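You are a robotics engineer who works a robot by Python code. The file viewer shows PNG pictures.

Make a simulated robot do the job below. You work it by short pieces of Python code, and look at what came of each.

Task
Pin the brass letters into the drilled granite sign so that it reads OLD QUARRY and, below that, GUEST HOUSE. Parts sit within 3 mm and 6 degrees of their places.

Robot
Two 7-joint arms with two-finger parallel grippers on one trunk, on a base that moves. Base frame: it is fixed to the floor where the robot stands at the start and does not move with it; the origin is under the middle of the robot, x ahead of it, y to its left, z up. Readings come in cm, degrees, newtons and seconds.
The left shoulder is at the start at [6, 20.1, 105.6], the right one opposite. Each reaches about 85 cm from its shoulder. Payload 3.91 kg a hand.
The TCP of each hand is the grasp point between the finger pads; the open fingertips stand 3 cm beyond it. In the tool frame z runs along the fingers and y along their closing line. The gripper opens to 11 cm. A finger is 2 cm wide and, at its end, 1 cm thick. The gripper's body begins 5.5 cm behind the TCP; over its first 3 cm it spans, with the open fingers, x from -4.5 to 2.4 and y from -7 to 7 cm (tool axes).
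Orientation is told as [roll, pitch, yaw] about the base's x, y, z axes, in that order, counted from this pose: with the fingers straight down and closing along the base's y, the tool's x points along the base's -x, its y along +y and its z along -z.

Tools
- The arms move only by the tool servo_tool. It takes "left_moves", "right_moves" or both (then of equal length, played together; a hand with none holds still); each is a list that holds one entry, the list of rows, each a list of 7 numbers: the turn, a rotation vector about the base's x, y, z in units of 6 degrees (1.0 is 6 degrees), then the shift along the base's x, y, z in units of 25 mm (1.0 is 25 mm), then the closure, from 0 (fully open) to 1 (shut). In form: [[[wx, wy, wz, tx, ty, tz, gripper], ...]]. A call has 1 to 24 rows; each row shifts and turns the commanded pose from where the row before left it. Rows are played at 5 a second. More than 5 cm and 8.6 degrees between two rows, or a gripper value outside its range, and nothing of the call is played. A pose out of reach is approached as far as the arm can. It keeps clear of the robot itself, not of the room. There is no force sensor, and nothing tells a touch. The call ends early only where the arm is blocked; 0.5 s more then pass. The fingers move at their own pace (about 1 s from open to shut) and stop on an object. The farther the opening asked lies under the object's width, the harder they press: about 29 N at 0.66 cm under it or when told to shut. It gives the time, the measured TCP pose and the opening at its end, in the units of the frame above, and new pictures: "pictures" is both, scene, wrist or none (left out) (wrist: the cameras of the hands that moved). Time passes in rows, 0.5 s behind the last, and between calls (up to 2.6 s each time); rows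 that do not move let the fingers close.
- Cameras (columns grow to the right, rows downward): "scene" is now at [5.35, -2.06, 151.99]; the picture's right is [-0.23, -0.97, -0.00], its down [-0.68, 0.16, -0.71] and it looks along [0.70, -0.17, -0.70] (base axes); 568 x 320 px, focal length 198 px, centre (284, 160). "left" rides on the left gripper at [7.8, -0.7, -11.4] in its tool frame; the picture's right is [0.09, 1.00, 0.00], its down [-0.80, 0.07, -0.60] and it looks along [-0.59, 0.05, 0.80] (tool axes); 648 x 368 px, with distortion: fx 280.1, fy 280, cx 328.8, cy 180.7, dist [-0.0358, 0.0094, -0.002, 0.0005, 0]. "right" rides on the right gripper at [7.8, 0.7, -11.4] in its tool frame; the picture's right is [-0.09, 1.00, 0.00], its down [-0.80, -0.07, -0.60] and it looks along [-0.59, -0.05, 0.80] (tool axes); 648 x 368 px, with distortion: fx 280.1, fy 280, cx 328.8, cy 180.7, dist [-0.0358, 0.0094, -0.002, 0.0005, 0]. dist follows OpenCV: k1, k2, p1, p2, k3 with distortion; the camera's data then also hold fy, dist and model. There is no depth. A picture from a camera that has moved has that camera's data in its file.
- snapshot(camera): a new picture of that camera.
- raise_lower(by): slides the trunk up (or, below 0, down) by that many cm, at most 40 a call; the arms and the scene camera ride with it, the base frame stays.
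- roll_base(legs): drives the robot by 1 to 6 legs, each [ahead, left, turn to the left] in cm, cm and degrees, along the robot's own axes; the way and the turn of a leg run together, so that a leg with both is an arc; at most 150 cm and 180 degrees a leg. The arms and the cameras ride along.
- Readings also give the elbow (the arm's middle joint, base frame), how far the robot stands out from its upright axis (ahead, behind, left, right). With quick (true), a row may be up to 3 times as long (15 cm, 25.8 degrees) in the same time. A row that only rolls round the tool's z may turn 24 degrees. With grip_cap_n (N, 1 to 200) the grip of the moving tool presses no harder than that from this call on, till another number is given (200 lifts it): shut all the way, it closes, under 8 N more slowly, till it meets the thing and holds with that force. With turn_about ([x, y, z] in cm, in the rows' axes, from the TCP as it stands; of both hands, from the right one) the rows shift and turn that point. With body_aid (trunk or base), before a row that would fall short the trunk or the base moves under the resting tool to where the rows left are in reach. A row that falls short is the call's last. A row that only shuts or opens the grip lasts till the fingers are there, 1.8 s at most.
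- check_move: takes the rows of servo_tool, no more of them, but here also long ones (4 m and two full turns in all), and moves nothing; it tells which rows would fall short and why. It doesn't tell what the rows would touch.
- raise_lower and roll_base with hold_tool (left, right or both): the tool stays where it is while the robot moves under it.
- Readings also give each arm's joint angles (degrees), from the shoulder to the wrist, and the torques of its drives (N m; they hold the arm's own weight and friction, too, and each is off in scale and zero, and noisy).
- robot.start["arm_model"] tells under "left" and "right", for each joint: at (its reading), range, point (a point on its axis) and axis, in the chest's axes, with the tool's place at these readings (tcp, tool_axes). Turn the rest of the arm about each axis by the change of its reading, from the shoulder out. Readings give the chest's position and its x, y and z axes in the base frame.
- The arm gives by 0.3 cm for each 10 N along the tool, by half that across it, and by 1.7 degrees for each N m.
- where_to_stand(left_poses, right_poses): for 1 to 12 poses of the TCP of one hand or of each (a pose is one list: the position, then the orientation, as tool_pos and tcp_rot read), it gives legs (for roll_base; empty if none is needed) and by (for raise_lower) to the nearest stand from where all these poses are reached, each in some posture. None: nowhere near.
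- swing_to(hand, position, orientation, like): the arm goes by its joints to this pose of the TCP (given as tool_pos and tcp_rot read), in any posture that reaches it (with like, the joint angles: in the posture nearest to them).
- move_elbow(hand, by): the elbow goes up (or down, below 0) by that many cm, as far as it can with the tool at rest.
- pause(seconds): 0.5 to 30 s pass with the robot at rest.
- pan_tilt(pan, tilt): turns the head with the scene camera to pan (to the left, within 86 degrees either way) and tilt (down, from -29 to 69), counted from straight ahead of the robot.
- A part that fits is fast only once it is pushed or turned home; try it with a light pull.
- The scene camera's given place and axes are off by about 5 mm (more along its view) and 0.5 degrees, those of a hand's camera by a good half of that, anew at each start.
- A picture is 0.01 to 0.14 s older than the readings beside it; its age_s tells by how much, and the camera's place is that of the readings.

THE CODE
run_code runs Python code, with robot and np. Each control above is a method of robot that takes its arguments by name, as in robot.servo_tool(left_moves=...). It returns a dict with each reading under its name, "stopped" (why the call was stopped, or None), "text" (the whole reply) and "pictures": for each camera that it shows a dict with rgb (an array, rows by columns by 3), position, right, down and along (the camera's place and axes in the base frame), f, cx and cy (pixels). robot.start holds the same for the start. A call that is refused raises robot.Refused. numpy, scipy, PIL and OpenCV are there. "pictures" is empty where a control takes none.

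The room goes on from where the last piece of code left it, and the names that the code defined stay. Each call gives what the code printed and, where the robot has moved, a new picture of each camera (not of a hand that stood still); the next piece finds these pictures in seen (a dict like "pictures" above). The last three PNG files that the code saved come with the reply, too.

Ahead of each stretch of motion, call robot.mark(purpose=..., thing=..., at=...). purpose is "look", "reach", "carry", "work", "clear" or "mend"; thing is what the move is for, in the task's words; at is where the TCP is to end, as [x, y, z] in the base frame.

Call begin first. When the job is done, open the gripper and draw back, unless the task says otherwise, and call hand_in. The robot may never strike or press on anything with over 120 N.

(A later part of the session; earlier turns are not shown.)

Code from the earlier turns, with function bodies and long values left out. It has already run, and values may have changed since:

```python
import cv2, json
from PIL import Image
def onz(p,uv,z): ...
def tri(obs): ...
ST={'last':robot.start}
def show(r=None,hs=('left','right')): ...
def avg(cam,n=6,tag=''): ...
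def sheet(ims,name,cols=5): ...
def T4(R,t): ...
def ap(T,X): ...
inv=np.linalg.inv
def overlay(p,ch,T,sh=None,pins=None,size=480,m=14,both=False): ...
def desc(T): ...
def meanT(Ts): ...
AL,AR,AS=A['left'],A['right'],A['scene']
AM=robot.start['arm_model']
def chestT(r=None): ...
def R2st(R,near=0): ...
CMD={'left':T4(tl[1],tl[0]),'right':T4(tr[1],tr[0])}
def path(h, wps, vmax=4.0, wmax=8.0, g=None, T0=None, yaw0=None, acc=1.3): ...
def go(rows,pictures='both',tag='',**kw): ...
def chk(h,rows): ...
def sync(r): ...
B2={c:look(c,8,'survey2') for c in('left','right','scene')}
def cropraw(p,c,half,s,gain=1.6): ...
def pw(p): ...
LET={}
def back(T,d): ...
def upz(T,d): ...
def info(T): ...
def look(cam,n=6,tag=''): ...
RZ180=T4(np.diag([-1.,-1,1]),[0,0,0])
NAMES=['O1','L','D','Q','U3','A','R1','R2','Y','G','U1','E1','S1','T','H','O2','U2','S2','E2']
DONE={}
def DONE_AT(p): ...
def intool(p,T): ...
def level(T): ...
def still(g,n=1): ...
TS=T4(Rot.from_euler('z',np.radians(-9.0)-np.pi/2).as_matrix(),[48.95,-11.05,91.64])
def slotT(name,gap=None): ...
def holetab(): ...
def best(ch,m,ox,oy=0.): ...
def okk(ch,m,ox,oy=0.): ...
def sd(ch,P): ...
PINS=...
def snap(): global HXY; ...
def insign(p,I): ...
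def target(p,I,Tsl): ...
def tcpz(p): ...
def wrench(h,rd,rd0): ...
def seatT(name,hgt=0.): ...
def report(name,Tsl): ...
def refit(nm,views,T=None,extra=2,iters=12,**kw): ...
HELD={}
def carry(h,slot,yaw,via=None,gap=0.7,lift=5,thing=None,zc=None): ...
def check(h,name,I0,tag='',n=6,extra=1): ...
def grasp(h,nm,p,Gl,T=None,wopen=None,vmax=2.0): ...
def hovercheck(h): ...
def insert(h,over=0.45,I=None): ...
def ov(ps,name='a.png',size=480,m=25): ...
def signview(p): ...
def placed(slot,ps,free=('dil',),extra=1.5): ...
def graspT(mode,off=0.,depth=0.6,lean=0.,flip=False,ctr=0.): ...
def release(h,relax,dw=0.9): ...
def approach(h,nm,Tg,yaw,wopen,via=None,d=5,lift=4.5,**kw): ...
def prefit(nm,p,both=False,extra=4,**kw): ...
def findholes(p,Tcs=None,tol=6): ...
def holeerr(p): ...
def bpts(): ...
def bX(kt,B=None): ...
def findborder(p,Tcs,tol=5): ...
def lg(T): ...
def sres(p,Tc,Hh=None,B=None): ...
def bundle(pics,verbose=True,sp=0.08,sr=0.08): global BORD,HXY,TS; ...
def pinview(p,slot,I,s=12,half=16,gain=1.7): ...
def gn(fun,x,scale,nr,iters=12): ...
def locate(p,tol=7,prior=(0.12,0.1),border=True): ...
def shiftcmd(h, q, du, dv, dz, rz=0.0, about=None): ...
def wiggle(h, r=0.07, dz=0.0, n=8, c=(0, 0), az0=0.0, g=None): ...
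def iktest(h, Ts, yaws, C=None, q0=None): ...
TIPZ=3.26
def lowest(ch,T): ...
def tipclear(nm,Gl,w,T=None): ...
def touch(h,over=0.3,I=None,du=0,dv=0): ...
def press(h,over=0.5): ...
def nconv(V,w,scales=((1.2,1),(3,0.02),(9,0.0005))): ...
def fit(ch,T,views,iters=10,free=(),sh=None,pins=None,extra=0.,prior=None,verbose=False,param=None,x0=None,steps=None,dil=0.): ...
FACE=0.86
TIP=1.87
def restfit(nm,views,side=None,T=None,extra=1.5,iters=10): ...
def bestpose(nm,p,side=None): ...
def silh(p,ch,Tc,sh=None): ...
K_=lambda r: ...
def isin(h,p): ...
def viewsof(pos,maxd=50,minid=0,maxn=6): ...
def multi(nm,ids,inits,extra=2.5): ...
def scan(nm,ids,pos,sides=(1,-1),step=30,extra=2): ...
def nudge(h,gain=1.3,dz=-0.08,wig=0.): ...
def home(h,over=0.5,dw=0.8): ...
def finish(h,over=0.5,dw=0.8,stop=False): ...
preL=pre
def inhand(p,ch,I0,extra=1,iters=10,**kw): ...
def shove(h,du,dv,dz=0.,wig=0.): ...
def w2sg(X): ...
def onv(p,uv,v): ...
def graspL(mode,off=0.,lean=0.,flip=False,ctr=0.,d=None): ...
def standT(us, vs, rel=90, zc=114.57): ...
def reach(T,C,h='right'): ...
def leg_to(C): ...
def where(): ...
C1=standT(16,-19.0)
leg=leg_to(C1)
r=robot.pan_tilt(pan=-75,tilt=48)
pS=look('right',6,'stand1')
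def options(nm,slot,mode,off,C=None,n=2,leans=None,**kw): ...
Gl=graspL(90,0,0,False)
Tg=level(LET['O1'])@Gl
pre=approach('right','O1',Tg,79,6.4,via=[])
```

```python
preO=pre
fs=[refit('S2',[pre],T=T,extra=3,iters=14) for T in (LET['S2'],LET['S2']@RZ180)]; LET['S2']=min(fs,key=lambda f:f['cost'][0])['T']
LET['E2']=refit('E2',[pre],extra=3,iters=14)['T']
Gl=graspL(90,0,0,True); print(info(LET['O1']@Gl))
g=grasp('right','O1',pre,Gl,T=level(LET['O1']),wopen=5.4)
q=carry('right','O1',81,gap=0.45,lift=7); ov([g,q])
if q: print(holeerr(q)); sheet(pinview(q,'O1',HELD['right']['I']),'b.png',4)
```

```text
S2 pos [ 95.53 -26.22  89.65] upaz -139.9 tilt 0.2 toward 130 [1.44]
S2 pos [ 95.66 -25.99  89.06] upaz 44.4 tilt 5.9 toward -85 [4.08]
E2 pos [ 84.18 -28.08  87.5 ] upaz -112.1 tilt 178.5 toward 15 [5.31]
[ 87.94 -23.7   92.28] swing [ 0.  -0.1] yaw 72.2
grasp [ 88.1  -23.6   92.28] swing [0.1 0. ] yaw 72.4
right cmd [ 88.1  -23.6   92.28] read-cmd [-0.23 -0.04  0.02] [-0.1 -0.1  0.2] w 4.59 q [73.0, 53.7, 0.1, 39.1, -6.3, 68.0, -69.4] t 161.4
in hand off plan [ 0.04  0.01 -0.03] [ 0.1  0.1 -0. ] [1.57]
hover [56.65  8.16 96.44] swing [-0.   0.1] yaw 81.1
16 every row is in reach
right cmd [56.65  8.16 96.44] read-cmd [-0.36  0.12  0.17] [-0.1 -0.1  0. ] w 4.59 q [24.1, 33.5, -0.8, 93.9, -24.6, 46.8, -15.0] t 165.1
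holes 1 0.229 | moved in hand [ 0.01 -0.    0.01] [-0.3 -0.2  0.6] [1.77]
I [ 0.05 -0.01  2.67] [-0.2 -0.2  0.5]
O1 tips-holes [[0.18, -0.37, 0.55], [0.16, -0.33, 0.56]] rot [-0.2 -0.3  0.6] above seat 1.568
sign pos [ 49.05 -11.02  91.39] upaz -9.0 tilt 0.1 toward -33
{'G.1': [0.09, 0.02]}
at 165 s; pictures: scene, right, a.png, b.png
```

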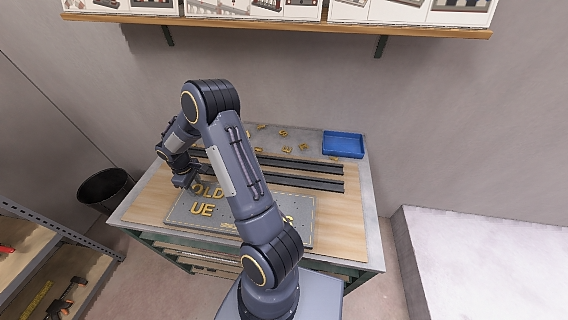

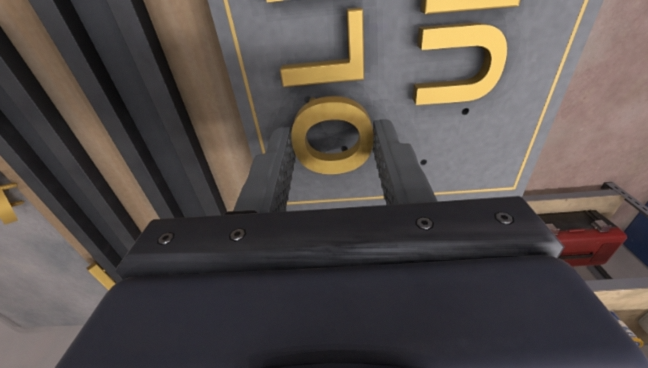

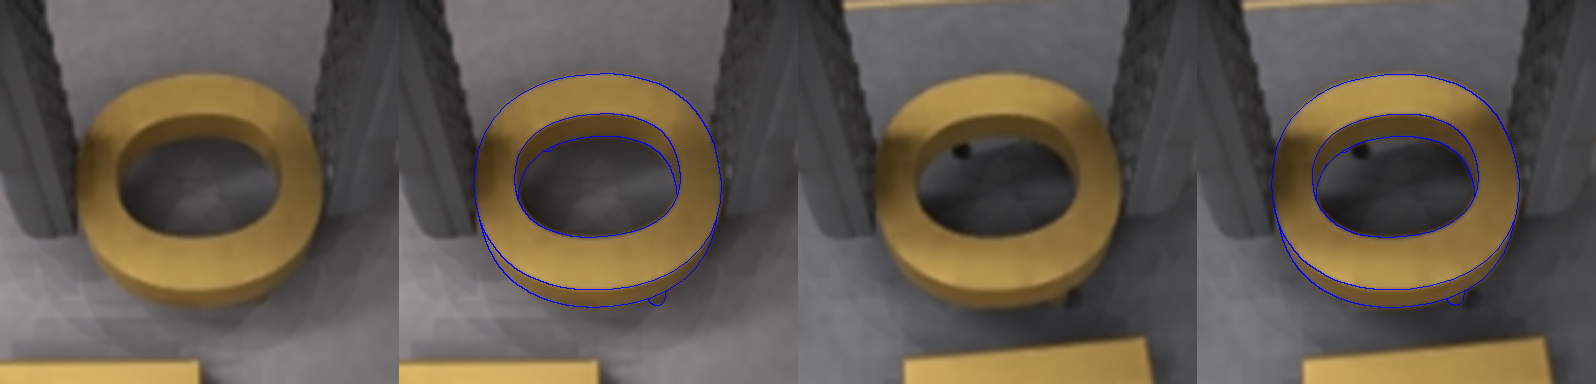

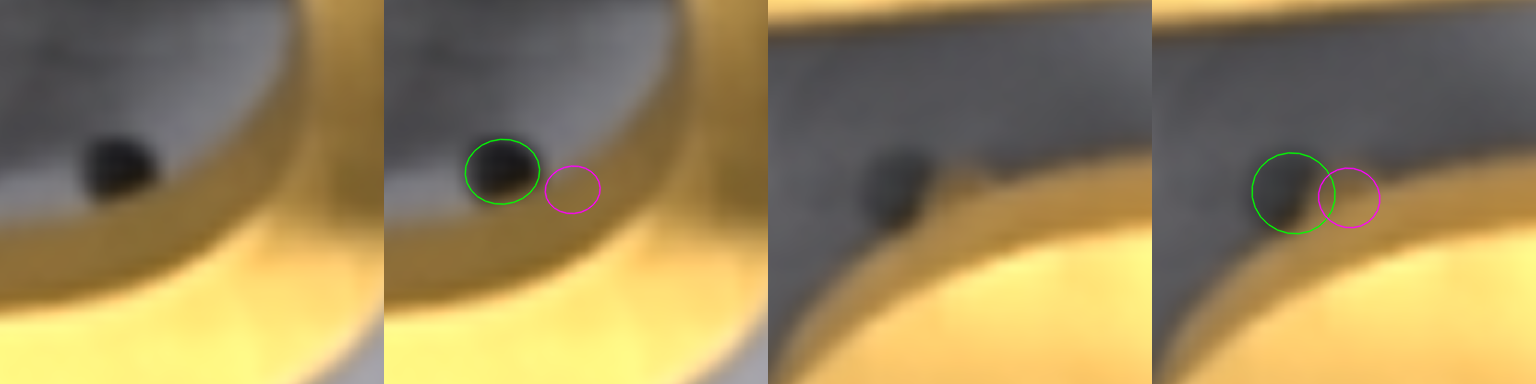

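```python
H=HELD['right']; H['I']=meanT(H['Is']+[inv(Gl)@T4(np.eye(3),(Gl@H['I'])[:3,3])]); qO=q
ok=finish('right'); print(ok)
```

```text
right cmd [57.01  8.26 95.57] read-cmd [-0.13 -0.02  0.06] [-0.2  0.   0.3] w 4.59 q [24.6, 34.8, -1.0, 93.1, -24.6, 46.0, -15.4] t 167.8
holes 1 0.223 | moved in hand [ 0.     0.001 -0.001] [-0.1 -0.   0.5] cost [1.85]
O1 tips-holes [[-0.01, 0.0, -0.36], [-0.02, 0.02, -0.35]] rot [-0.1 -0.2  0.3] above seat 0.651
O1 tips-holes [[0.0, -0.02, -0.36], [-0.02, 0.03, -0.35]] rot [-0.2 -0.3  0.8] above seat 0.651
force [-2.8 -2.9  0.5] tcp [-20.134   4.695   4.181]
right cmd [57.01  8.26 94.38] read-cmd [-0.39  0.05  0.67] [-0.2  0.   0.3] w 4.59 q [24.9, 35.8, -1.1, 93.0, -24.7, 45.2, -15.4] t 169.2
holes 1 0.189 | moved in hand [-0.003  0.001 -0.008] [-0.5 -0.   1.9] cost [1.84]
O1 tips-holes [[0.02, 0.01, -1.01], [0.01, 0.03, -0.99]] rot [-0.1 -0.2  0.3] above seat 0.010
O1 tips-holes [[0.05, -0.07, -1.0], [-0.02, 0.07, -1.01]] rot [-0.6 -0.3  2.2] above seat 0.002
force [-3.1 -3.7 15.9] tcp [-20.105   4.704   3.54 ]
right cmd [57.01  8.26 94.9 ] read-cmd [-0.25  0.19 -0.04] [ 0.3  0.1 -0.2] w 5.38 q [24.9, 35.5, -1.2, 93.4, -24.6, 44.5, -15.0] t 170.7
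True
at 171 s; pictures: scene, right
```

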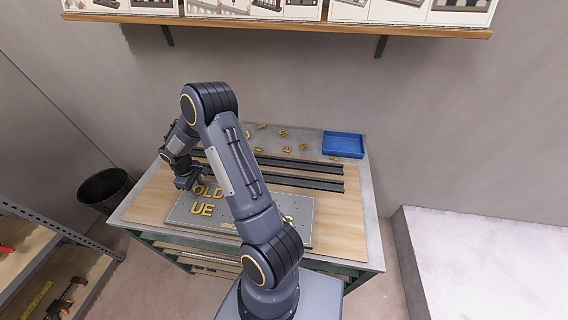

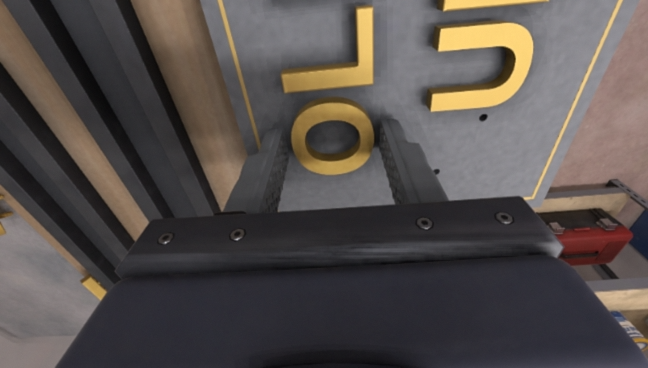

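```python
def canplace(h,slot,Gl,yaw):
    Th=TS@seatT(slot)@Gl; rows=path(h,[(upz(CMD[h],3),),(upz(Th,4),yaw),(Th,yaw)]); return chk(h,rows)
Gl=graspL(90,0.6,0,True,d=0.6); Tg=LET['R1']@Gl; print(info(Tg),tipclear('R1',Gl,5.2),canplace('right','R1',Gl,81))
pre=approach('right','R1',Tg,108,6.2,lift=5)
if pre is not None:
    prefit('R1',pre); bestpose('R1',pre); ov([pre])
```

```text
[ 85.71 -35.33  91.99] swing [-15.6  11. ] yaw 107.8 0.07 every row is in reach
17 every row is in reach
right cmd [ 86.65 -33.99  96.72] read-cmd [-0.23  0.13  0.16] [ 0.2 -0.2 -0.2] w 6.16 q [77.2, 58.4, -0.5, 21.9, -19.7, 90.6, -108.9] t 175.3
R1 pos [ 85.35 -36.61  89.47] upaz 16.0 tilt 19.5 toward 51 [2.32]
R1 pos [ 85.35 -36.61  89.46] upaz 16.0 tilt 19.5 toward 50 [2.35]
R1 rest side 1 off 0.7 pos [ 85.36 -36.61  89.49] upaz 16.1 tilt 20.2 toward 51 floor 87.65 [2.35]
at 175 s; pictures: scene, right, a.png
```

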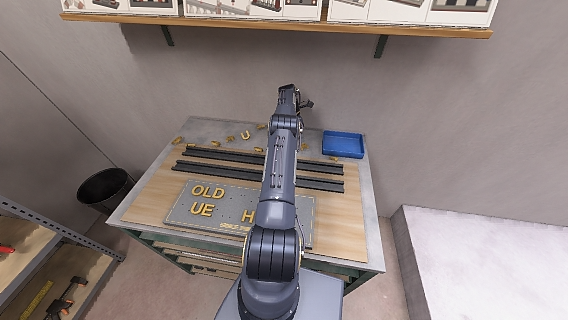

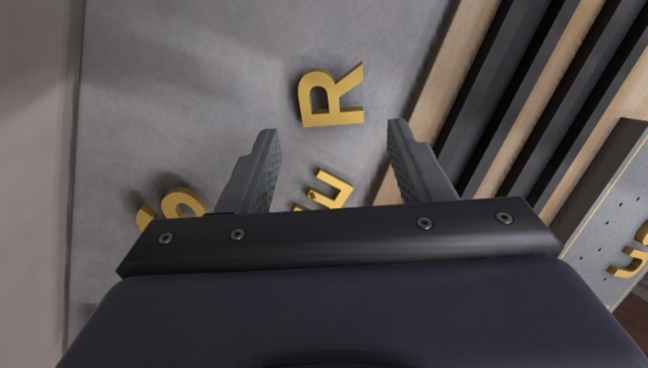

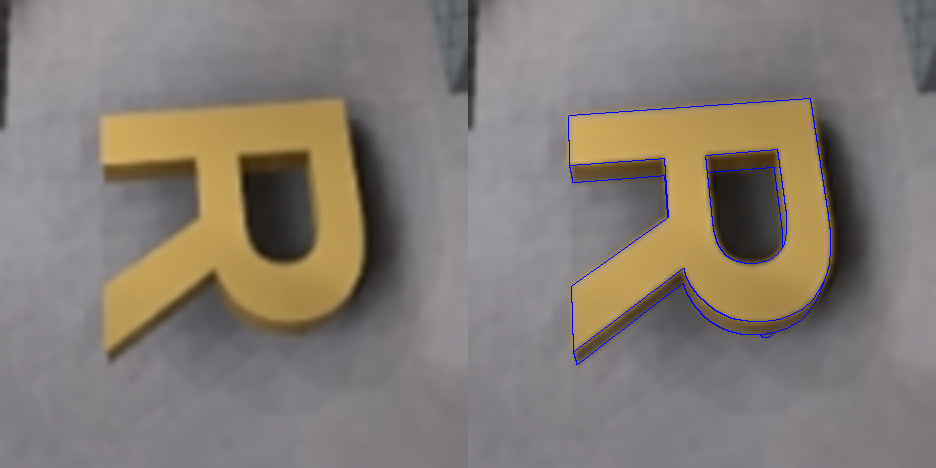

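```python
preR1=pre
Gl=graspL(90,0.75,0,True,d=0.6); print(tipclear('R1',Gl,5.2))
g=grasp('right','R1',pre,Gl,wopen=5.2)
q=carry('right','R1',81,gap=0.35,lift=7); ov([g,q])
if q: print(holeerr(q)); sheet(pinview(q,'R1',HELD['right']['I']),'b.png',4)
```

```text
-0.06
grasp [ 85.79 -35.31  91.86] swing [-15.6  12.6] yaw 107.8
right cmd [ 85.79 -35.31  91.86] read-cmd [-0.16 -0.14  0.17] [0.  0.1 0. ] w 4.44 q [78.8, 62.4, -0.7, 22.6, -19.6, 87.2, -109.2] t 177.9
in hand off plan [-0.12 -0.   -0.04] [ 0.3  0.1 -0.2] [1.83]
hover [ 51.95 -21.74  96.36] swing [-0.1  0.3] yaw 81.2
14 every row is in reach
right cmd [ 51.95 -21.74  96.36] read-cmd [-0.29  0.07  0.07] [-0.1 -0.1  0. ] w 4.44 q [64.5, 4.7, -1.5, 133.9, -19.4, 24.5, -56.0] t 181.8
holes 4 0.558 | moved in hand [ 0.01 -0.    0.01] [ 0.3 -0.1 -0.1] [2.22]
I [0.64 0.   2.69] [ 0.6 -0.  -0.3]
R1 tips-holes [[0.13, -0.24, 0.4], [0.14, -0.24, 0.43]] rot [ 0.4 -0.1 -0.1] above seat 1.424
sign pos [ 48.99 -10.97  91.47] upaz -9.0 tilt 0.1 toward 88
{'A.0': [0.03, 0.06], 'R2.0': [-0.11, -0.3], 'O2.0': [0.01, 0.01], 'O2.1': [-0.04, 0.09]}
at 182 s; pictures: scene, right, a.png, b.png
```

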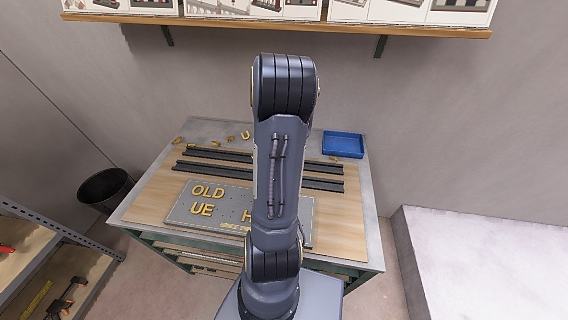

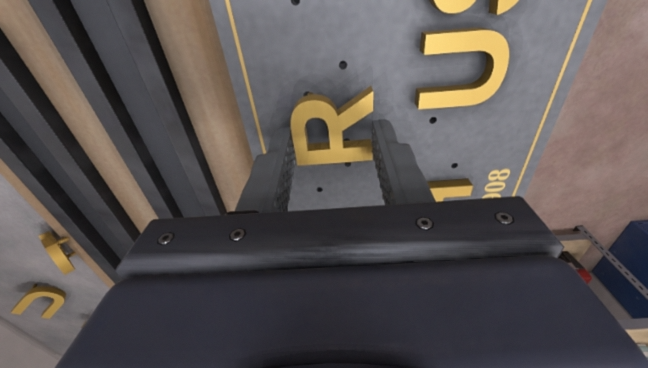

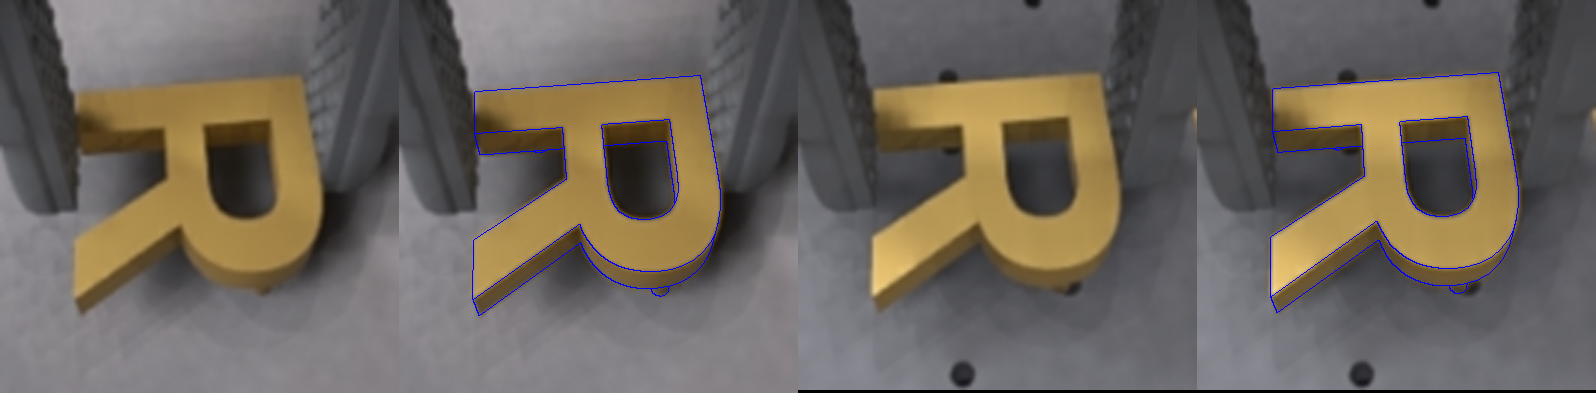

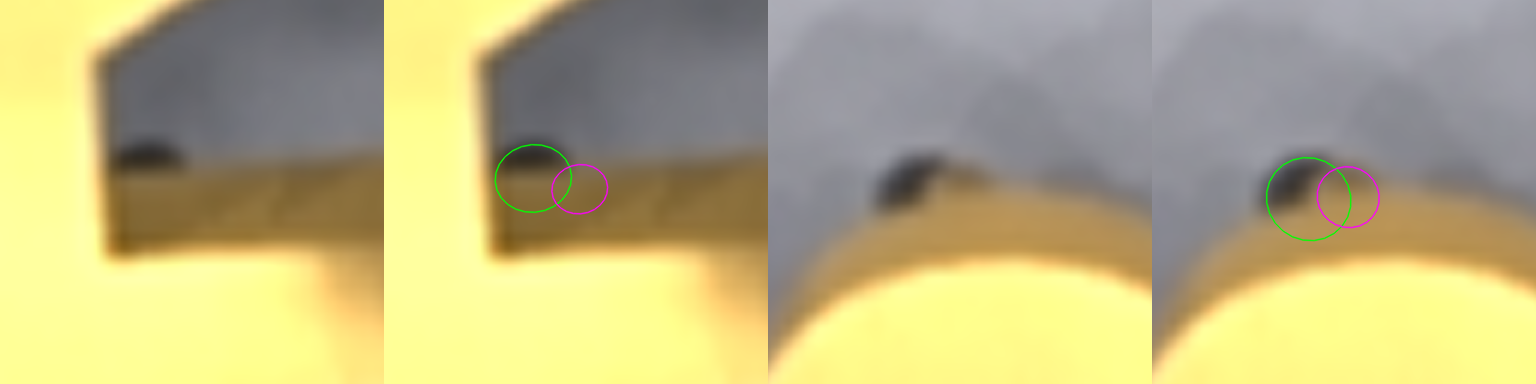

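```python
H=HELD['right']; H['I']=meanT(H['Is'])
Th=target(q,H['I'],seatT('R2',TIP-FACE+0.4)); rows=path('right',[(Th,)],vmax=2.0); print(chk('right',rows))
robot.mark(purpose='carry',thing='brass letter R',at=[float(x) for x in np.round(Th[:3,3]-[0,0,1.4],1)])
r=go({'right':rows},tag='hoverR2'); H['slot']='R2'; q=hovercheck('right'); H['I']=meanT(H['Is']); print(holeerr(q))
ok=finish('right'); print(ok)
```

```text
every row is in reach
right cmd [ 51.47 -26.44  96.35] read-cmd [-0.11  0.02  0.07] [-0.2 -0.4 -0.1] w 4.44 q [72.6, 3.1, -5.3, 134.9, -10.1, 22.9, -75.6] t 183.1
holes 3 0.12 | moved in hand [ 0.   -0.    0.01] [ 0.2 -0.  -0.1] [2.22]
I [0.64 0.   2.69] [ 0.6  0.  -0.3]
R2 tips-holes [[0.05, 0.12, 0.34], [0.06, 0.12, 0.37]] rot [ 0.4 -0.2 -0. ] above seat 1.366
sign pos [ 48.93 -10.88  91.45] upaz -9.0 tilt 0.0 toward 9
{'R1.0': [0.01, 0.01], 'Y.0': [-0.04, -0.02], 'Y.1': [0.01, 0.02]}
right cmd [ 51.38 -26.38  95.68] read-cmd [-0.17 -0.13  0.  ] [ 0.2 -0.3  0.1] w 4.44 q [73.0, 4.5, -5.3, 135.0, -8.8, 21.7, -77.1] t 184.7
holes 2 0.178 | moved in hand [ 0.001 -0.    -0.001] [-0.1  0.  -0. ] cost [2.41]
R2 tips-holes [[-0.02, -0.01, -0.26], [-0.01, -0.01, -0.28]] rot [-0.1  0.3 -0.1] above seat 0.737
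R2 tips-holes [[-0.02, -0.01, -0.26], [-0.01, -0.01, -0.29]] rot [-0.2  0.3 -0.1] above seat 0.735
force [ 2.4 -0.8  0.4] tcp [15.007  4.713  4.294]
right cmd [ 51.38 -26.38  94.49] read-cmd [-0.16 -0.02  0.53] [ 0.1 -0.5  0.1] w 4.44 q [72.9, 6.4, -5.5, 134.9, -9.1, 19.7, -76.8] t 186.2
holes 3 0.241 | moved in hand [-0.006 -0.001 -0.004] [-0.1  0.  -0.1] cost [2.28]
R2 tips-holes [[-0.08, 0.05, -1.04], [-0.08, 0.06, -1.04]] rot [0.  0.2 0. ] above seat -0.030
R2 tips-holes [[-0.09, 0.05, -1.04], [-0.08, 0.05, -1.05]] rot [-0.   0.2 -0. ] above seat -0.034
force [ 3.9  1.1 11.3] tcp [14.941  4.764  3.526]
right cmd [ 51.38 -26.38  95.01] read-cmd [-0.2  -0.12  0.01] [ 0.2 -0.   0. ] w 5.21 q [72.9, 6.1, -5.5, 134.8, -8.9, 20.5, -76.9] t 187.4
True
at 187 s; pictures: scene, right
```

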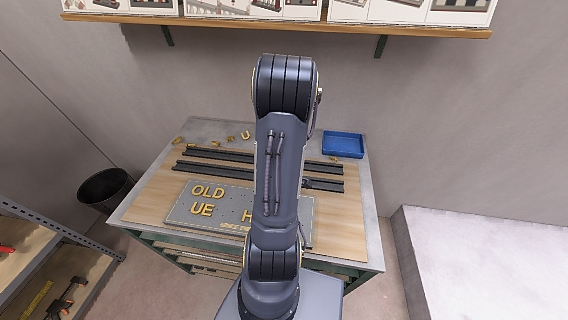

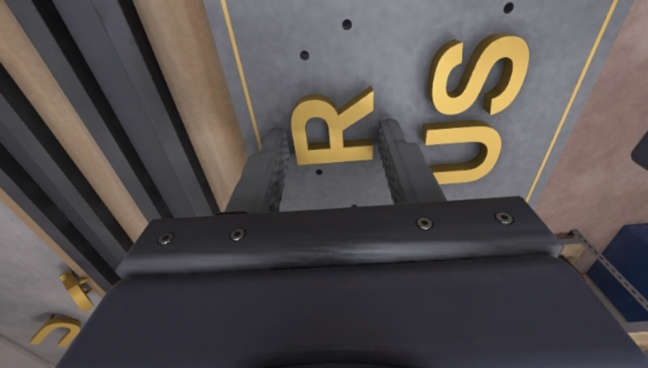

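```python
print('tray foot',w2sg(onz(pw(preL),[(320,173),(390,170),(465,167)],87.75)),'board edge',w2sg(onz(pw(preL),[(330,156),(385,154),(480,149)],88.85)))
print('tray foot',w2sg(onz(pw(B2['right']),[(170,134),(265,129)],87.75)))
X,e=tri([(pw(preL),(298,204)),(pw(B2['right']),(153,151))]); print('tray rim corner',w2sg(X),e)
vs=[B2['right'],AR]; f=refit('A',vs,extra=1.5); T=f['T']
print(w2sg(ap(T,[[-2.19,-2.25,-.85],[2.19,-2.25,-.85],[-2.19,-2.25,0],[2.19,-2.25,0],[-.7,1.1,-1.87],[1.4,-1.1,-1.87]])))
sheet([overlay(B2['right'],'A',T,size=700,both=True,m=25),cropraw(preL,(440,165),50,7,1.3)],'a.png',1)
```

```text
tray foot [[46.3 37.  87.8]
 [38.6 37.1 87.8]
 [30.5 37.2 87.8]] board edge [[44.7 32.9 88.9]
 [39.4 33.1 88.9]
 [30.6 33.1 88.9]]
tray foot [[47.  36.6 87.8]
 [31.6 37.1 87.8]]
tray rim corner [[48.2 36.4 92. ]] [array([ 0.9, -1.6]), array([-0.7,  1. ])]
A pos [ 76.64 -51.16  90.21] upaz -178.1 tilt 36.7 toward -4 [4.26 6.09]
[[37.2 35.3 88.1]
 [32.9 34.6 88.3]
 [37.2 35.8 88.8]
 [32.9 35.1 89. ]
 [36.3 31.8 89.4]
 [33.9 33.2 88.1]]
at 187 s; pictures: a.png
```

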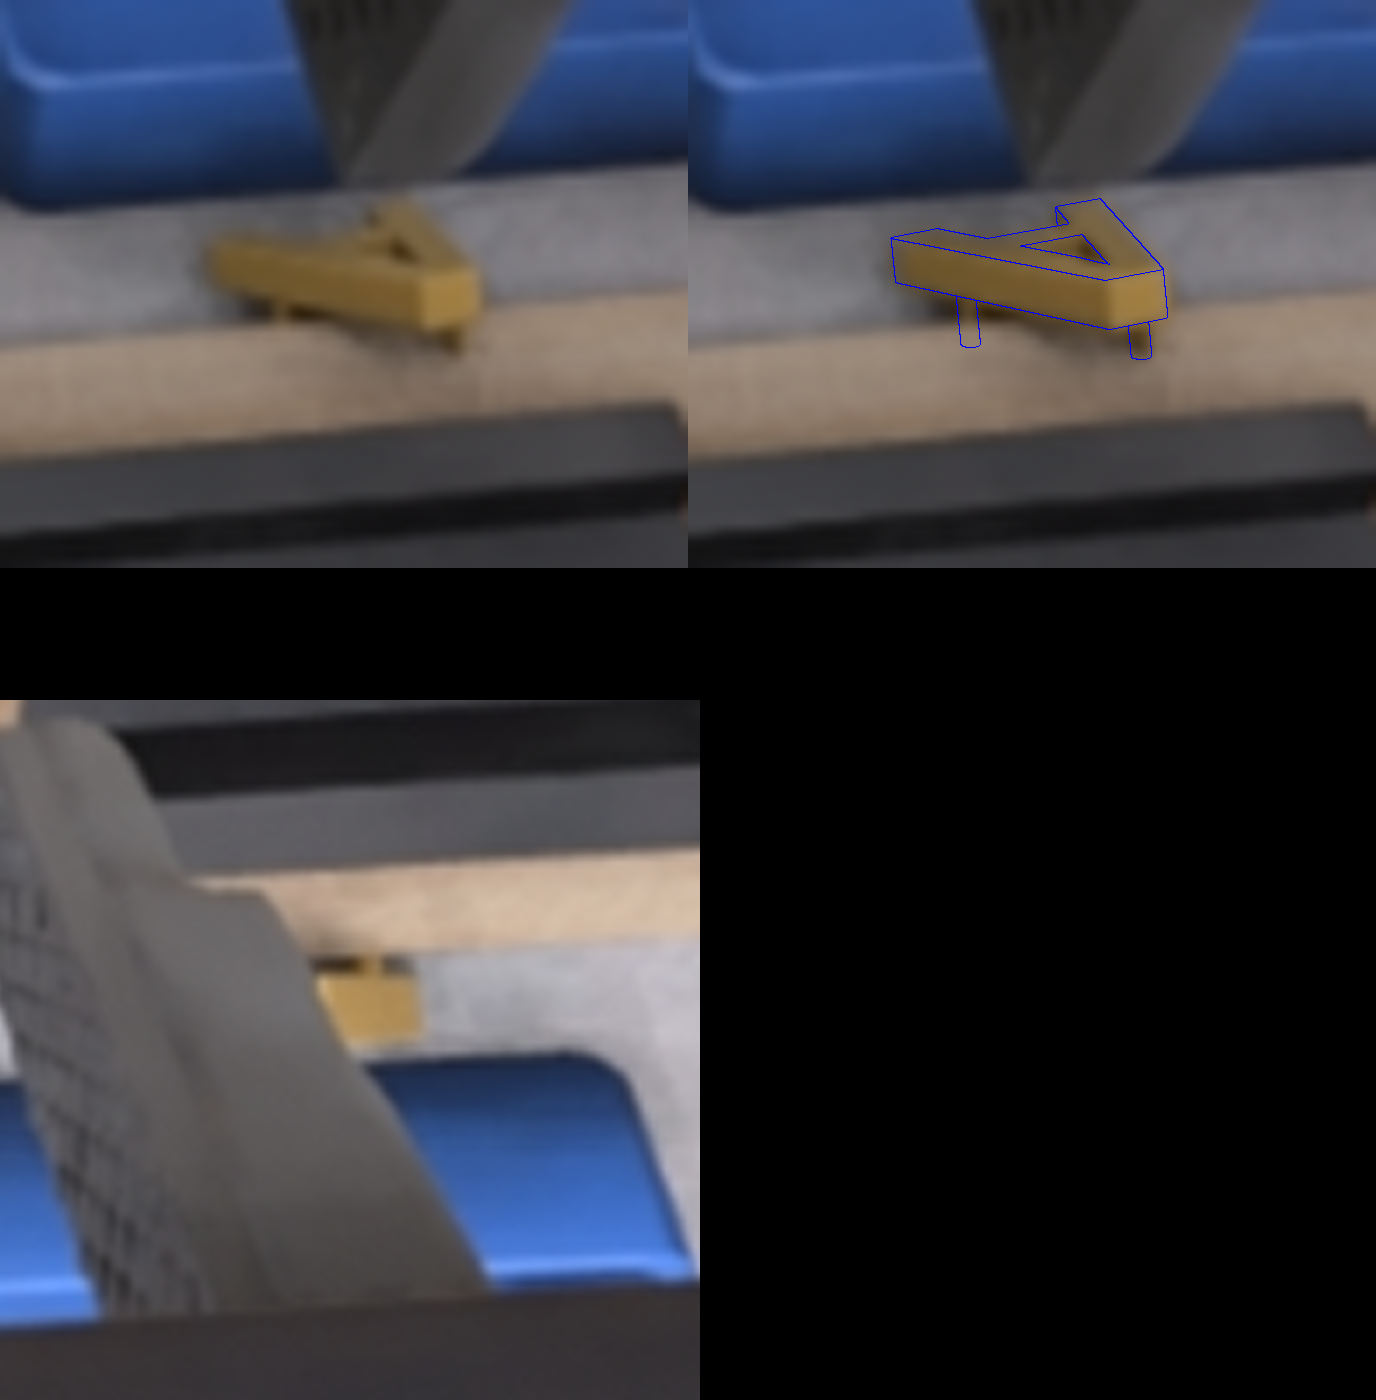

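```python
import inspect
print(NAMES); print(DONE); print({k:desc(v) for k,v in LET.items()}); print(PINS)
```

```text
['O1', 'L', 'D', 'Q', 'U3', 'A', 'R1', 'R2', 'Y', 'G', 'U1', 'E1', 'S1', 'T', 'H', 'O2', 'U2', 'S2', 'E2']
{'H': 44, 'U2': 56, 'S2': 83, 'U1': 112, 'E1': 127, 'D': 143, 'L': 164, 'O1': 182, 'R2': 200}
{'H': 'pos [ 64.42 -11.58  91.04] upaz -116.2 tilt 0.9 toward 151', 'R1': 'pos [ 85.36 -36.61  89.48] upaz 16.0 tilt 19.9 toward 51', 'E2': 'pos [ 84.18 -28.08  87.5 ] upaz -112.1 tilt 178.5 toward 15', 'O1': 'pos [ 87.94 -23.7   89.64] upaz -17.8 tilt 0.1 toward -162', 'S2': 'pos [ 95.53 -26.22  89.65] upaz -139.9 tilt 0.2 toward 130', 'U3': 'pos [93.4 -5.9 89.6] upaz 27.7 tilt 24.8 toward 171', 'R2': 'pos [91.42  1.97 89.69] upaz 3.7 tilt 19.0 toward 37', 'O2': 'pos [87.06  9.49 90.1 ] upaz 97.4 tilt 17.1 toward 37', 'L': 'pos [ 66.09 -58.    90.28] upaz -101.4 tilt 18.5 toward 158', 'G': 'pos [ 83.11 -14.01  90.16] upaz -14.0 tilt 38.4 toward -20', 'T': 'pos [85.73 20.97 90.43] upaz 89.9 tilt 31.2 toward -8', 'YA': 'pos [ 77.2  -50.61  89.27] upaz -124.8 tilt 36.1 toward -11', 'U1': 'pos [ 61.53 -27.39  91.18] upaz 112.4 tilt 0.1 toward 80', 'U2': 'pos [73.96 21.7  91.08] upaz 159.7 tilt 1.6 toward 65', 'S1': 'pos [ 68.07 -21.14  91.19] upaz 116.4 tilt 9.9 toward -4', 'E1': 'pos [61.98 29.18 90.5 ] upaz -153.6 tilt 17.8 toward -130', 'D': 'pos [ 37.38 -45.13  90.64] upaz 149.6 tilt 19.4 toward -176', 'Y': 'pos [102.  -13.5  89.5] upaz 89.5 tilt 17.9 toward 30', 'A': 'pos [ 76.66 -51.17  90.19] upaz -177.9 tilt 36.6 toward -4', 'Q': 'pos [89.99 29.71 89.85] upaz -90.7 tilt 27.1 toward 79'}
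{'O': array([[-1.8, -1. ],
       [ 1.8,  1. ]]), 'Q': array([[-1.8, -1. ],
       [ 1.8,  1. ]]), 'L': array([[-1.4, -1.1],
       [-1. ,  1.1]]), 'D': array([[-1.7, -1.1],
       [ 1.5,  1. ]]), 'U': array([[-1.7,  1.1],
       [ 1.6, -1.1]]), 'A': array([[-0.7,  1.1],
       [ 1.4, -1.1]]), 'R': array([[-1.8, -1.1],
       [ 1.5,  1.1]]), 'Y': array([[-1. ,  1.1],
       [ 0.2, -1.1]]), 'G': array([[-1.7,  1.1],
       [ 1.9, -1.1]]), 'E': array([[-1.5, -1.1],
       [ 1.2,  0.1]]), 'S': array([[-1.5,  1.1],
       [ 1.5, -1.1]]), 'T': array([[-0.2, -1.1],
       [ 0.2,  1.1]]), 'H': array([[-1.6, -1.1],
       [ 1.6,  1.1]])}
at 187 s; pictures: none, as the robot has not moved
```

```python
ps=avg('scene',6,'rev'); pr=look('right',6,'rev')
Image.fromarray(cv2.resize(np.clip(ps['rgb'],0,255).astype(np.uint8),None,fx=3,fy=3,interpolation=cv2.INTER_CUBIC)).save('a.png')
Image.fromarray(cv2.resize(np.clip(pr['rgb'],0,255).astype(np.uint8),None,fx=2,fy=2,interpolation=cv2.INTER_CUBIC)).save('b.png')
vs=viewsof(LET['A'][:3,3],maxd=60,maxn=8); print([(p['id'],p['cam'],p['tag'],np.round(p['Tw'][:3,3],1)) for p in vs])
sheet([overlay(p,'A',LET['A'],size=440,both=True,m=30) for p in vs],'c.png',2)
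print(ST['last']['text'])
```

```text
[(11, 'right', 'survey2', array([ 54.9, -31.8, 122.2])), (7, 'right', 'survey1', array([ 47.8, -31.8, 122.3]))]
t: 187.4
left_tool_pos: [-8.72, 6.61, 121.98]
left_tcp_rot: [-0.2, -0.1, 94.7]
left_width: 5.22
left_joint angles: [-55.9, -16.9, -27.3, 115.1, -24.9, 90.5, 52.3]
left_joint torques: [-0.32, 3.76, 2.39, -4.94, 0.03, -0.03, -0.04]
left_elbow: [-31.84, -14.48, 142.32]
right_tool_pos: [51.18, -26.5, 95.02]
right_tcp_rot: [0.9, -0.3, 81.2]
right_width: 5.21
right_joint angles: [72.9, 6.1, -5.5, 134.8, -8.9, 20.5, -76.9]
right_joint torques: [-1.06, -9.23, 0.05, -1.75, 0.05, 0.01, -0.1]
right_elbow: [40.95, -27.39, 144.81]
right joints allow a turn about the tool's z of: [320.0, -100.0]
trunk travel left (down, up): [-59.0, 0.0]
robot x, y, heading: [5.5, -25.09, 74.7]
stands out: [32.1, 28.7, 46.6, 50.5]
chest position: [5.5, -25.23, 114.6]
chest axes: [[0.2629, 0.9648, -0.0004], [-0.9648, 0.2629, 0.0003], [0.0004, 0.0003, 1.0]]
head pan, tilt: [-75.0, 48.0]
at 187 s; pictures: a.png, b.png, c.png
```

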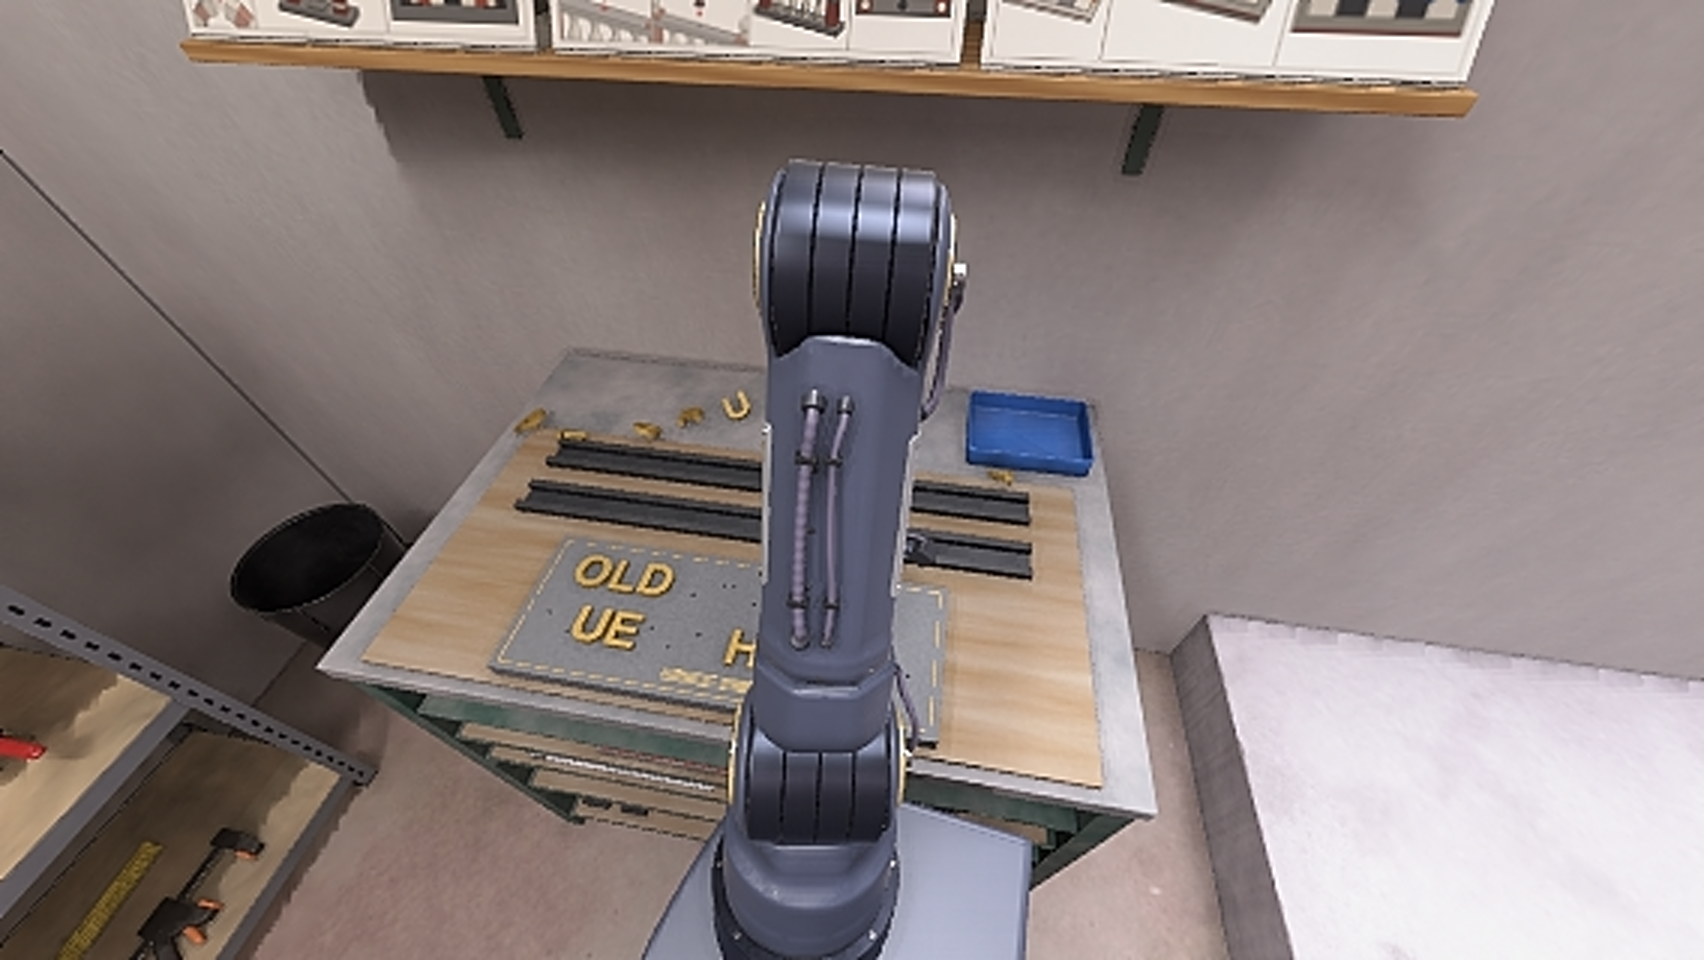

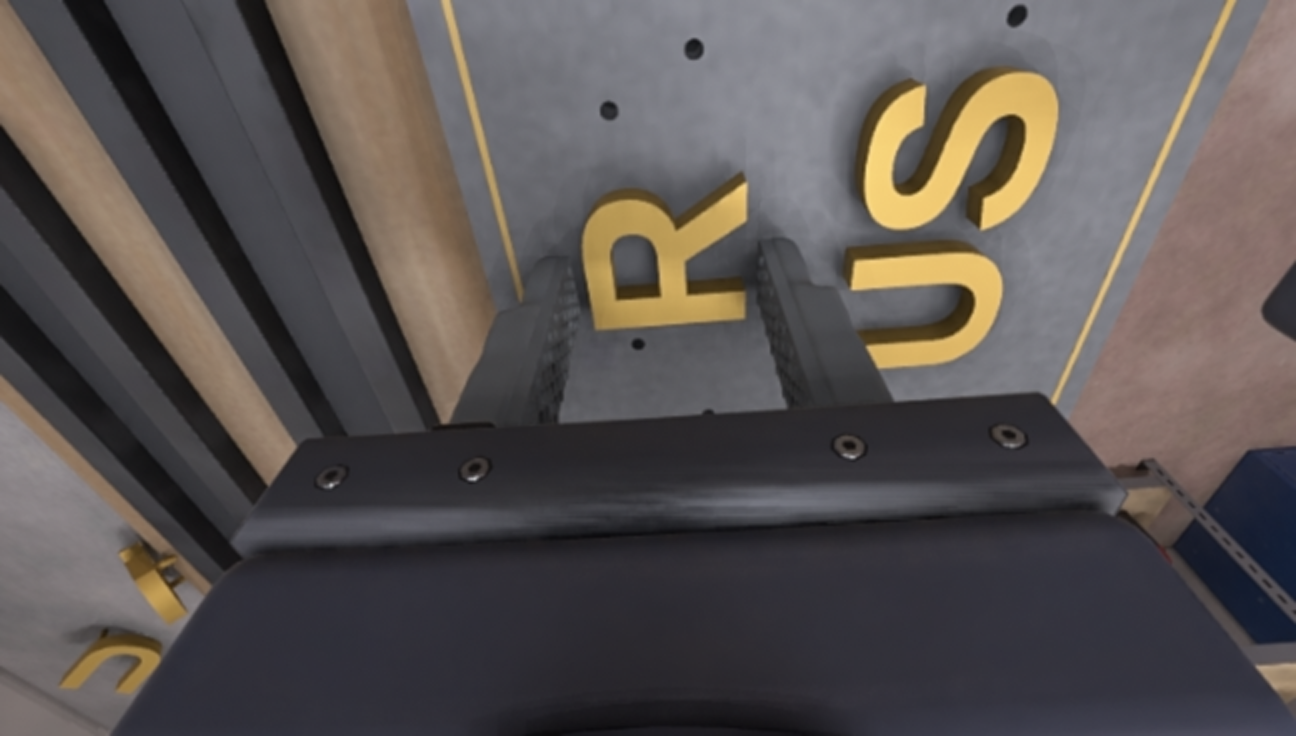

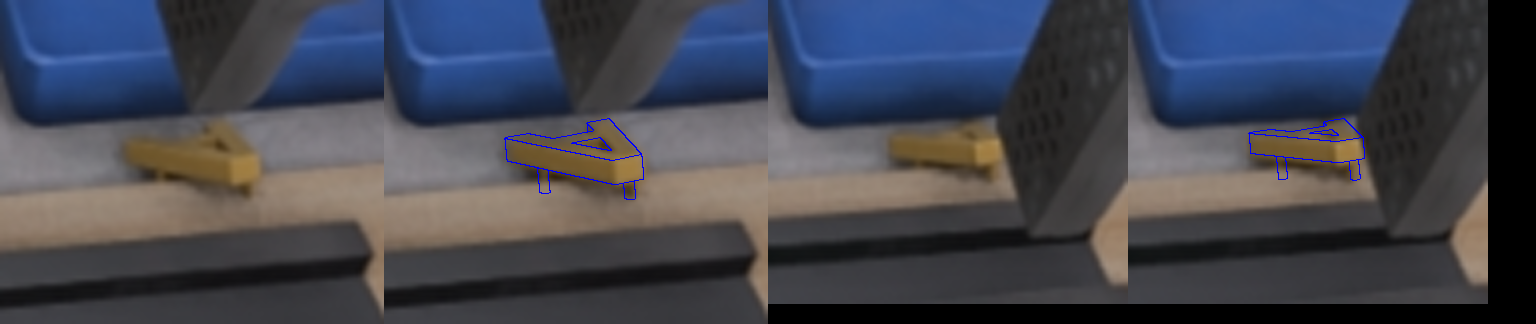

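```python
TA=LET['A'].copy(); print(lowest('A',TA), ap(TA,np.array([[2.19,-2.25,-.86],[-2.19,-2.25,-.86],[-0.7,1.1,-TIP],[1.4,-1.1,-TIP]])))
print(w2sg(ap(TA,np.array([[2.19,-2.25,0],[-2.19,-2.25,0],[2.19,-2.25,-.86],[-2.19,-2.25,-.86],[-0.7,1.1,-TIP],[1.4,-1.1,-TIP]]))))
def graspA(lean,dv=0.47,ov_=0.5,flip=False,side=1):
    # pad flat on the side opposite to foot 'side'; dv depth at the foot's edge; ov_ how far the pad's low corner lies beyond the foot along the side
    a=np.arctan2(1.635,4.5); c=np.array([-side*np.cos(a),np.sin(a),0]); e=np.array([side*np.sin(a),np.cos(a),0]); P=np.array([side*2.19,-2.25,0]); w=4.38*np.cos(a)
    l=np.radians(lean); z=-(np.cos(l)*np.array([0,0,1.])+np.sin(l)*e); t=np.cos(l)*e-np.sin(l)*np.array([0,0,1.])
    tip=P+c*w/2+[0,0,-dv]+t*(ov_/np.cos(l)-1.0)
    x=t if flip else -t; y=np.cross(z,x); return T4(np.c_[x,y,z],tip-TIPZ*z)
for lean in(35,28,20):
  for fl in(False,True):
    G=graspA(lean,flip=fl); Tg=TA@G; qq,D=reach(Tg,chestT()); Tp=TS@seatT('A')@G; qp,Dp=reach(Tp,chestT())
    print(lean,fl,info(Tg),'D %.1f'%D,None if qq is None else np.round(qq),'| place',info(Tp),None if qp is None else np.round(qp),'clear',tipclear('A',G,4.7), 'low',np.round(ap(G,[[1,0,TIPZ],[-1,0,TIPZ]])[:,2],2))
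    P=np.array([[x,s*y,z] for z in(TIPZ,-0.8) for x in(-1,1) for s in(-1,1) for y in(2.35,3.35)]); W=w2sg(ap(Tg,P)); print('   max v tip',W[:8,1].max(),'at rim',W[8:,1].max())
```

```text
88.0772864105043 [[ 77.95696932 -48.88654793  88.27258747]
 [ 77.95499256 -53.26120111  88.05624129]
 [ 74.66304439 -51.83000574  89.31220986]
 [ 76.43129139 -49.66864921  88.10728641]]
[[32.9 35.1 89. ]
 [37.2 35.8 88.8]
 [32.9 34.6 88.3]
 [37.2 35.3 88.1]
 [36.3 31.8 89.3]
 [33.9 33.3 88.1]]
35 False [ 78.18 -50.48  92.12] swing [-8.5  3.2] yaw 163.8 D 57.6 [ 118.   52.   44.   56.  -46.   66. -166.] | place [ 52.4  -18.2   94.72] swing [17.  30.7] yaw -28.9 [ 65.  23.  -9. 112.  18.  58.  17.] clear 0.31 low [ 0.33 -0.82]
   max v tip 36.4 at rim 36.5
35 True [ 78.18 -50.48  92.12] swing [-8.5  3.2] yaw -16.2 D 57.6 [95. 46. -8. 55. -1. 58. -6.] | place [ 52.4  -18.2   94.72] swing [17.  30.7] yaw 151.1 [  99.   26.   33.  112.   -2.   56. -145.] clear 0.31 low [-0.82  0.33]
   max v tip 36.4 at rim 36.5
28 False [ 78.59 -50.62  92.04] swing [-6.5  9.9] yaw 163.2 D 60.5 [ 115.   59.   54.   43.  -55.   81. -168.] | place [ 52.05 -18.    94.91] swing [13.6 24.5] yaw -28.9 [ 62.  19. -10. 117.  15.  50.  21.] clear 0.13 low [ 0.2  -0.74]
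   max v tip 36.4 at rim 37.0
28 True [ 78.59 -50.62  92.04] swing [-6.5  9.9] yaw -16.8 D 60.5 [95. 52. -7. 43. -1. 72. -6.] | place [ 52.05 -18.    94.91] swing [13.6 24.5] yaw 151.1 [  96.   22.   31.  117.   -3.   49. -142.] clear 0.13 low [-0.74  0.2 ]
   max v tip 36.4 at rim 37.0
20 False [ 79.03 -50.77  91.88] swing [-4.1 17.6] yaw 162.6 D 63.8 [ 90.  65. -41.  23.  30.  91. 168.] | place [ 51.64 -17.77  95.05] swing [ 9.7 17.5] yaw -28.9 [ 57.  15. -12. 122.  11.  41.  27.] clear -0.07 low [ 0.03 -0.65]
   max v tip 36.4 at rim 37.6
20 True [ 79.03 -50.77  91.88] swing [-4.1 17.6] yaw -17.4 D 63.8 [97. 62. -6. 23. -2. 90. -6.] | place [ 51.64 -17.77  95.05] swing [ 9.7 17.5] yaw 151.1 [  92.   17.   28.  122.   -6.   41. -137.] clear -0.07 low [-0.65  0.03]
   max v tip 36.4 at rim 37.6
at 187 s; pictures: none, as the robot has not moved
```

```python
h='right'; print(AM[h]['range'])
LET['A']=upz(TA,-0.32); GA=graspA(35); Tg=LET['A']@GA; Tp=TS@seatT('A')@GA
for yaw in(163.8,-196.2):
    rows=path(h,[(upz(CMD[h],5),),(back(Tg,7),yaw),(Tg,yaw)]); print(yaw,len(rows),chk(h,rows))
    rows=path(h,[(upz(CMD[h],5),),(back(Tg,7),yaw),(Tg,yaw),(upz(Tg,8),yaw),(upz(Tp,4),-28.9),(Tp,-28.9)]); 
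    try: print(len(rows),chk(h,rows))
    except Exception as e: print(e)
    iktest(h,[upz(CMD[h],5),back(Tg,7),Tg,upz(Tg,8),upz(Tp,4),Tp],[81,yaw,yaw,yaw,-28.9,-28.9])
```

```text
[[-129.0, 129.0], [-84.0, 118.0], [-147.0, 147.0], [2.0, 152.0], [-164.0, 164.0], [-115.0, 115.0], [-172.0, 172.0]]
163.8 16 every row is in reach
44 every row is in reach
   [ 51.38 -26.38 100.01] swing [0.2 0.9] yaw 81.2 [ 72.  -4.  -5. 133.  -9.  33. -76.] err 0.00
   [ 78.56 -49.45  98.72] swing [-8.5  3.2] yaw 163.8 [ 116.   44.   40.   55.  -39.   71. -169.] err 0.02
   [ 78.18 -50.48  91.8 ] swing [-8.5  3.2] yaw 163.8 [ 115.   51.   38.   55.  -41.   64. -168.] err 0.00
   [ 78.18 -50.48  99.8 ] swing [-8.5  3.2] yaw 163.8 [ 119.   45.   46.   55.  -42.   73. -169.] err 0.00
   [ 52.4  -18.2   98.72] swing [17.  30.7] yaw -28.9 [ 93.  18.  25. 112.   5.  62.  31.] err 0.00
   [ 52.4  -18.2   94.72] swing [17.  30.7] yaw -28.9 [ 92.  25.  24. 112.   3.  56.  31.] err 0.01
-196.2 41 every row is in reach
65 every row is in reach
   [ 51.38 -26.38 100.01] swing [0.2 0.9] yaw 81.2 [ 72.  -4.  -5. 133.  -9.  33. -76.] err 0.00
   [ 78.56 -49.45  98.72] swing [-8.5  3.2] yaw 163.8 [ 77.  45. -46.  55.  30.  69. 160.] err 0.00
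   [ 78.18 -50.48  91.8 ] swing [-8.5  3.2] yaw 163.8 [ 80.  52. -43.  55.  32.  62. 158.] err 0.00
   [ 78.18 -50.48  99.8 ] swing [-8.5  3.2] yaw 163.8 [ 78.  44. -46.  55.  29.  70. 159.] err 0.00
   [ 52.4  -18.2   98.72] swing [17.  30.7] yaw -28.9 [ 66.  17.  -7. 112.  15.  63.  21.] err 0.00
   [ 52.4  -18.2   94.72] swing [17.  30.7] yaw -28.9 [ 67.  23.  -7. 112.  17.  58.  18.] err 0.01
at 187 s; pictures: scene
```

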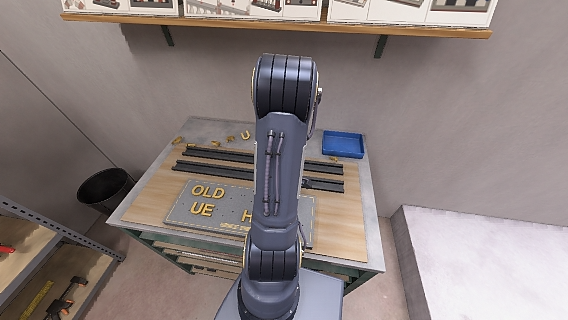

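```python
pre=approach(h,'A',Tg,163.8,5.2,d=6,lift=5)
Image.fromarray(cv2.resize(np.clip(pre['rgb']*1.2,0,255).astype(np.uint8),None,fx=2.5,fy=2.5,interpolation=cv2.INTER_CUBIC)).save('b.png')
sheet([overlay(pre,'A',LET['A'],size=700,both=True,m=40)],'a.png',1)
```

```text
15 every row is in reach
right cmd [ 78.51 -49.6   97.73] read-cmd [-0.2   0.01 -0.06] [ 0.1  0.1 -0.2] w 5.21 q [111.7, 42.2, 29.2, 56.1, -29.6, 67.3, -172.6] t 191.4
at 191 s; pictures: scene, right, b.png, a.png
```

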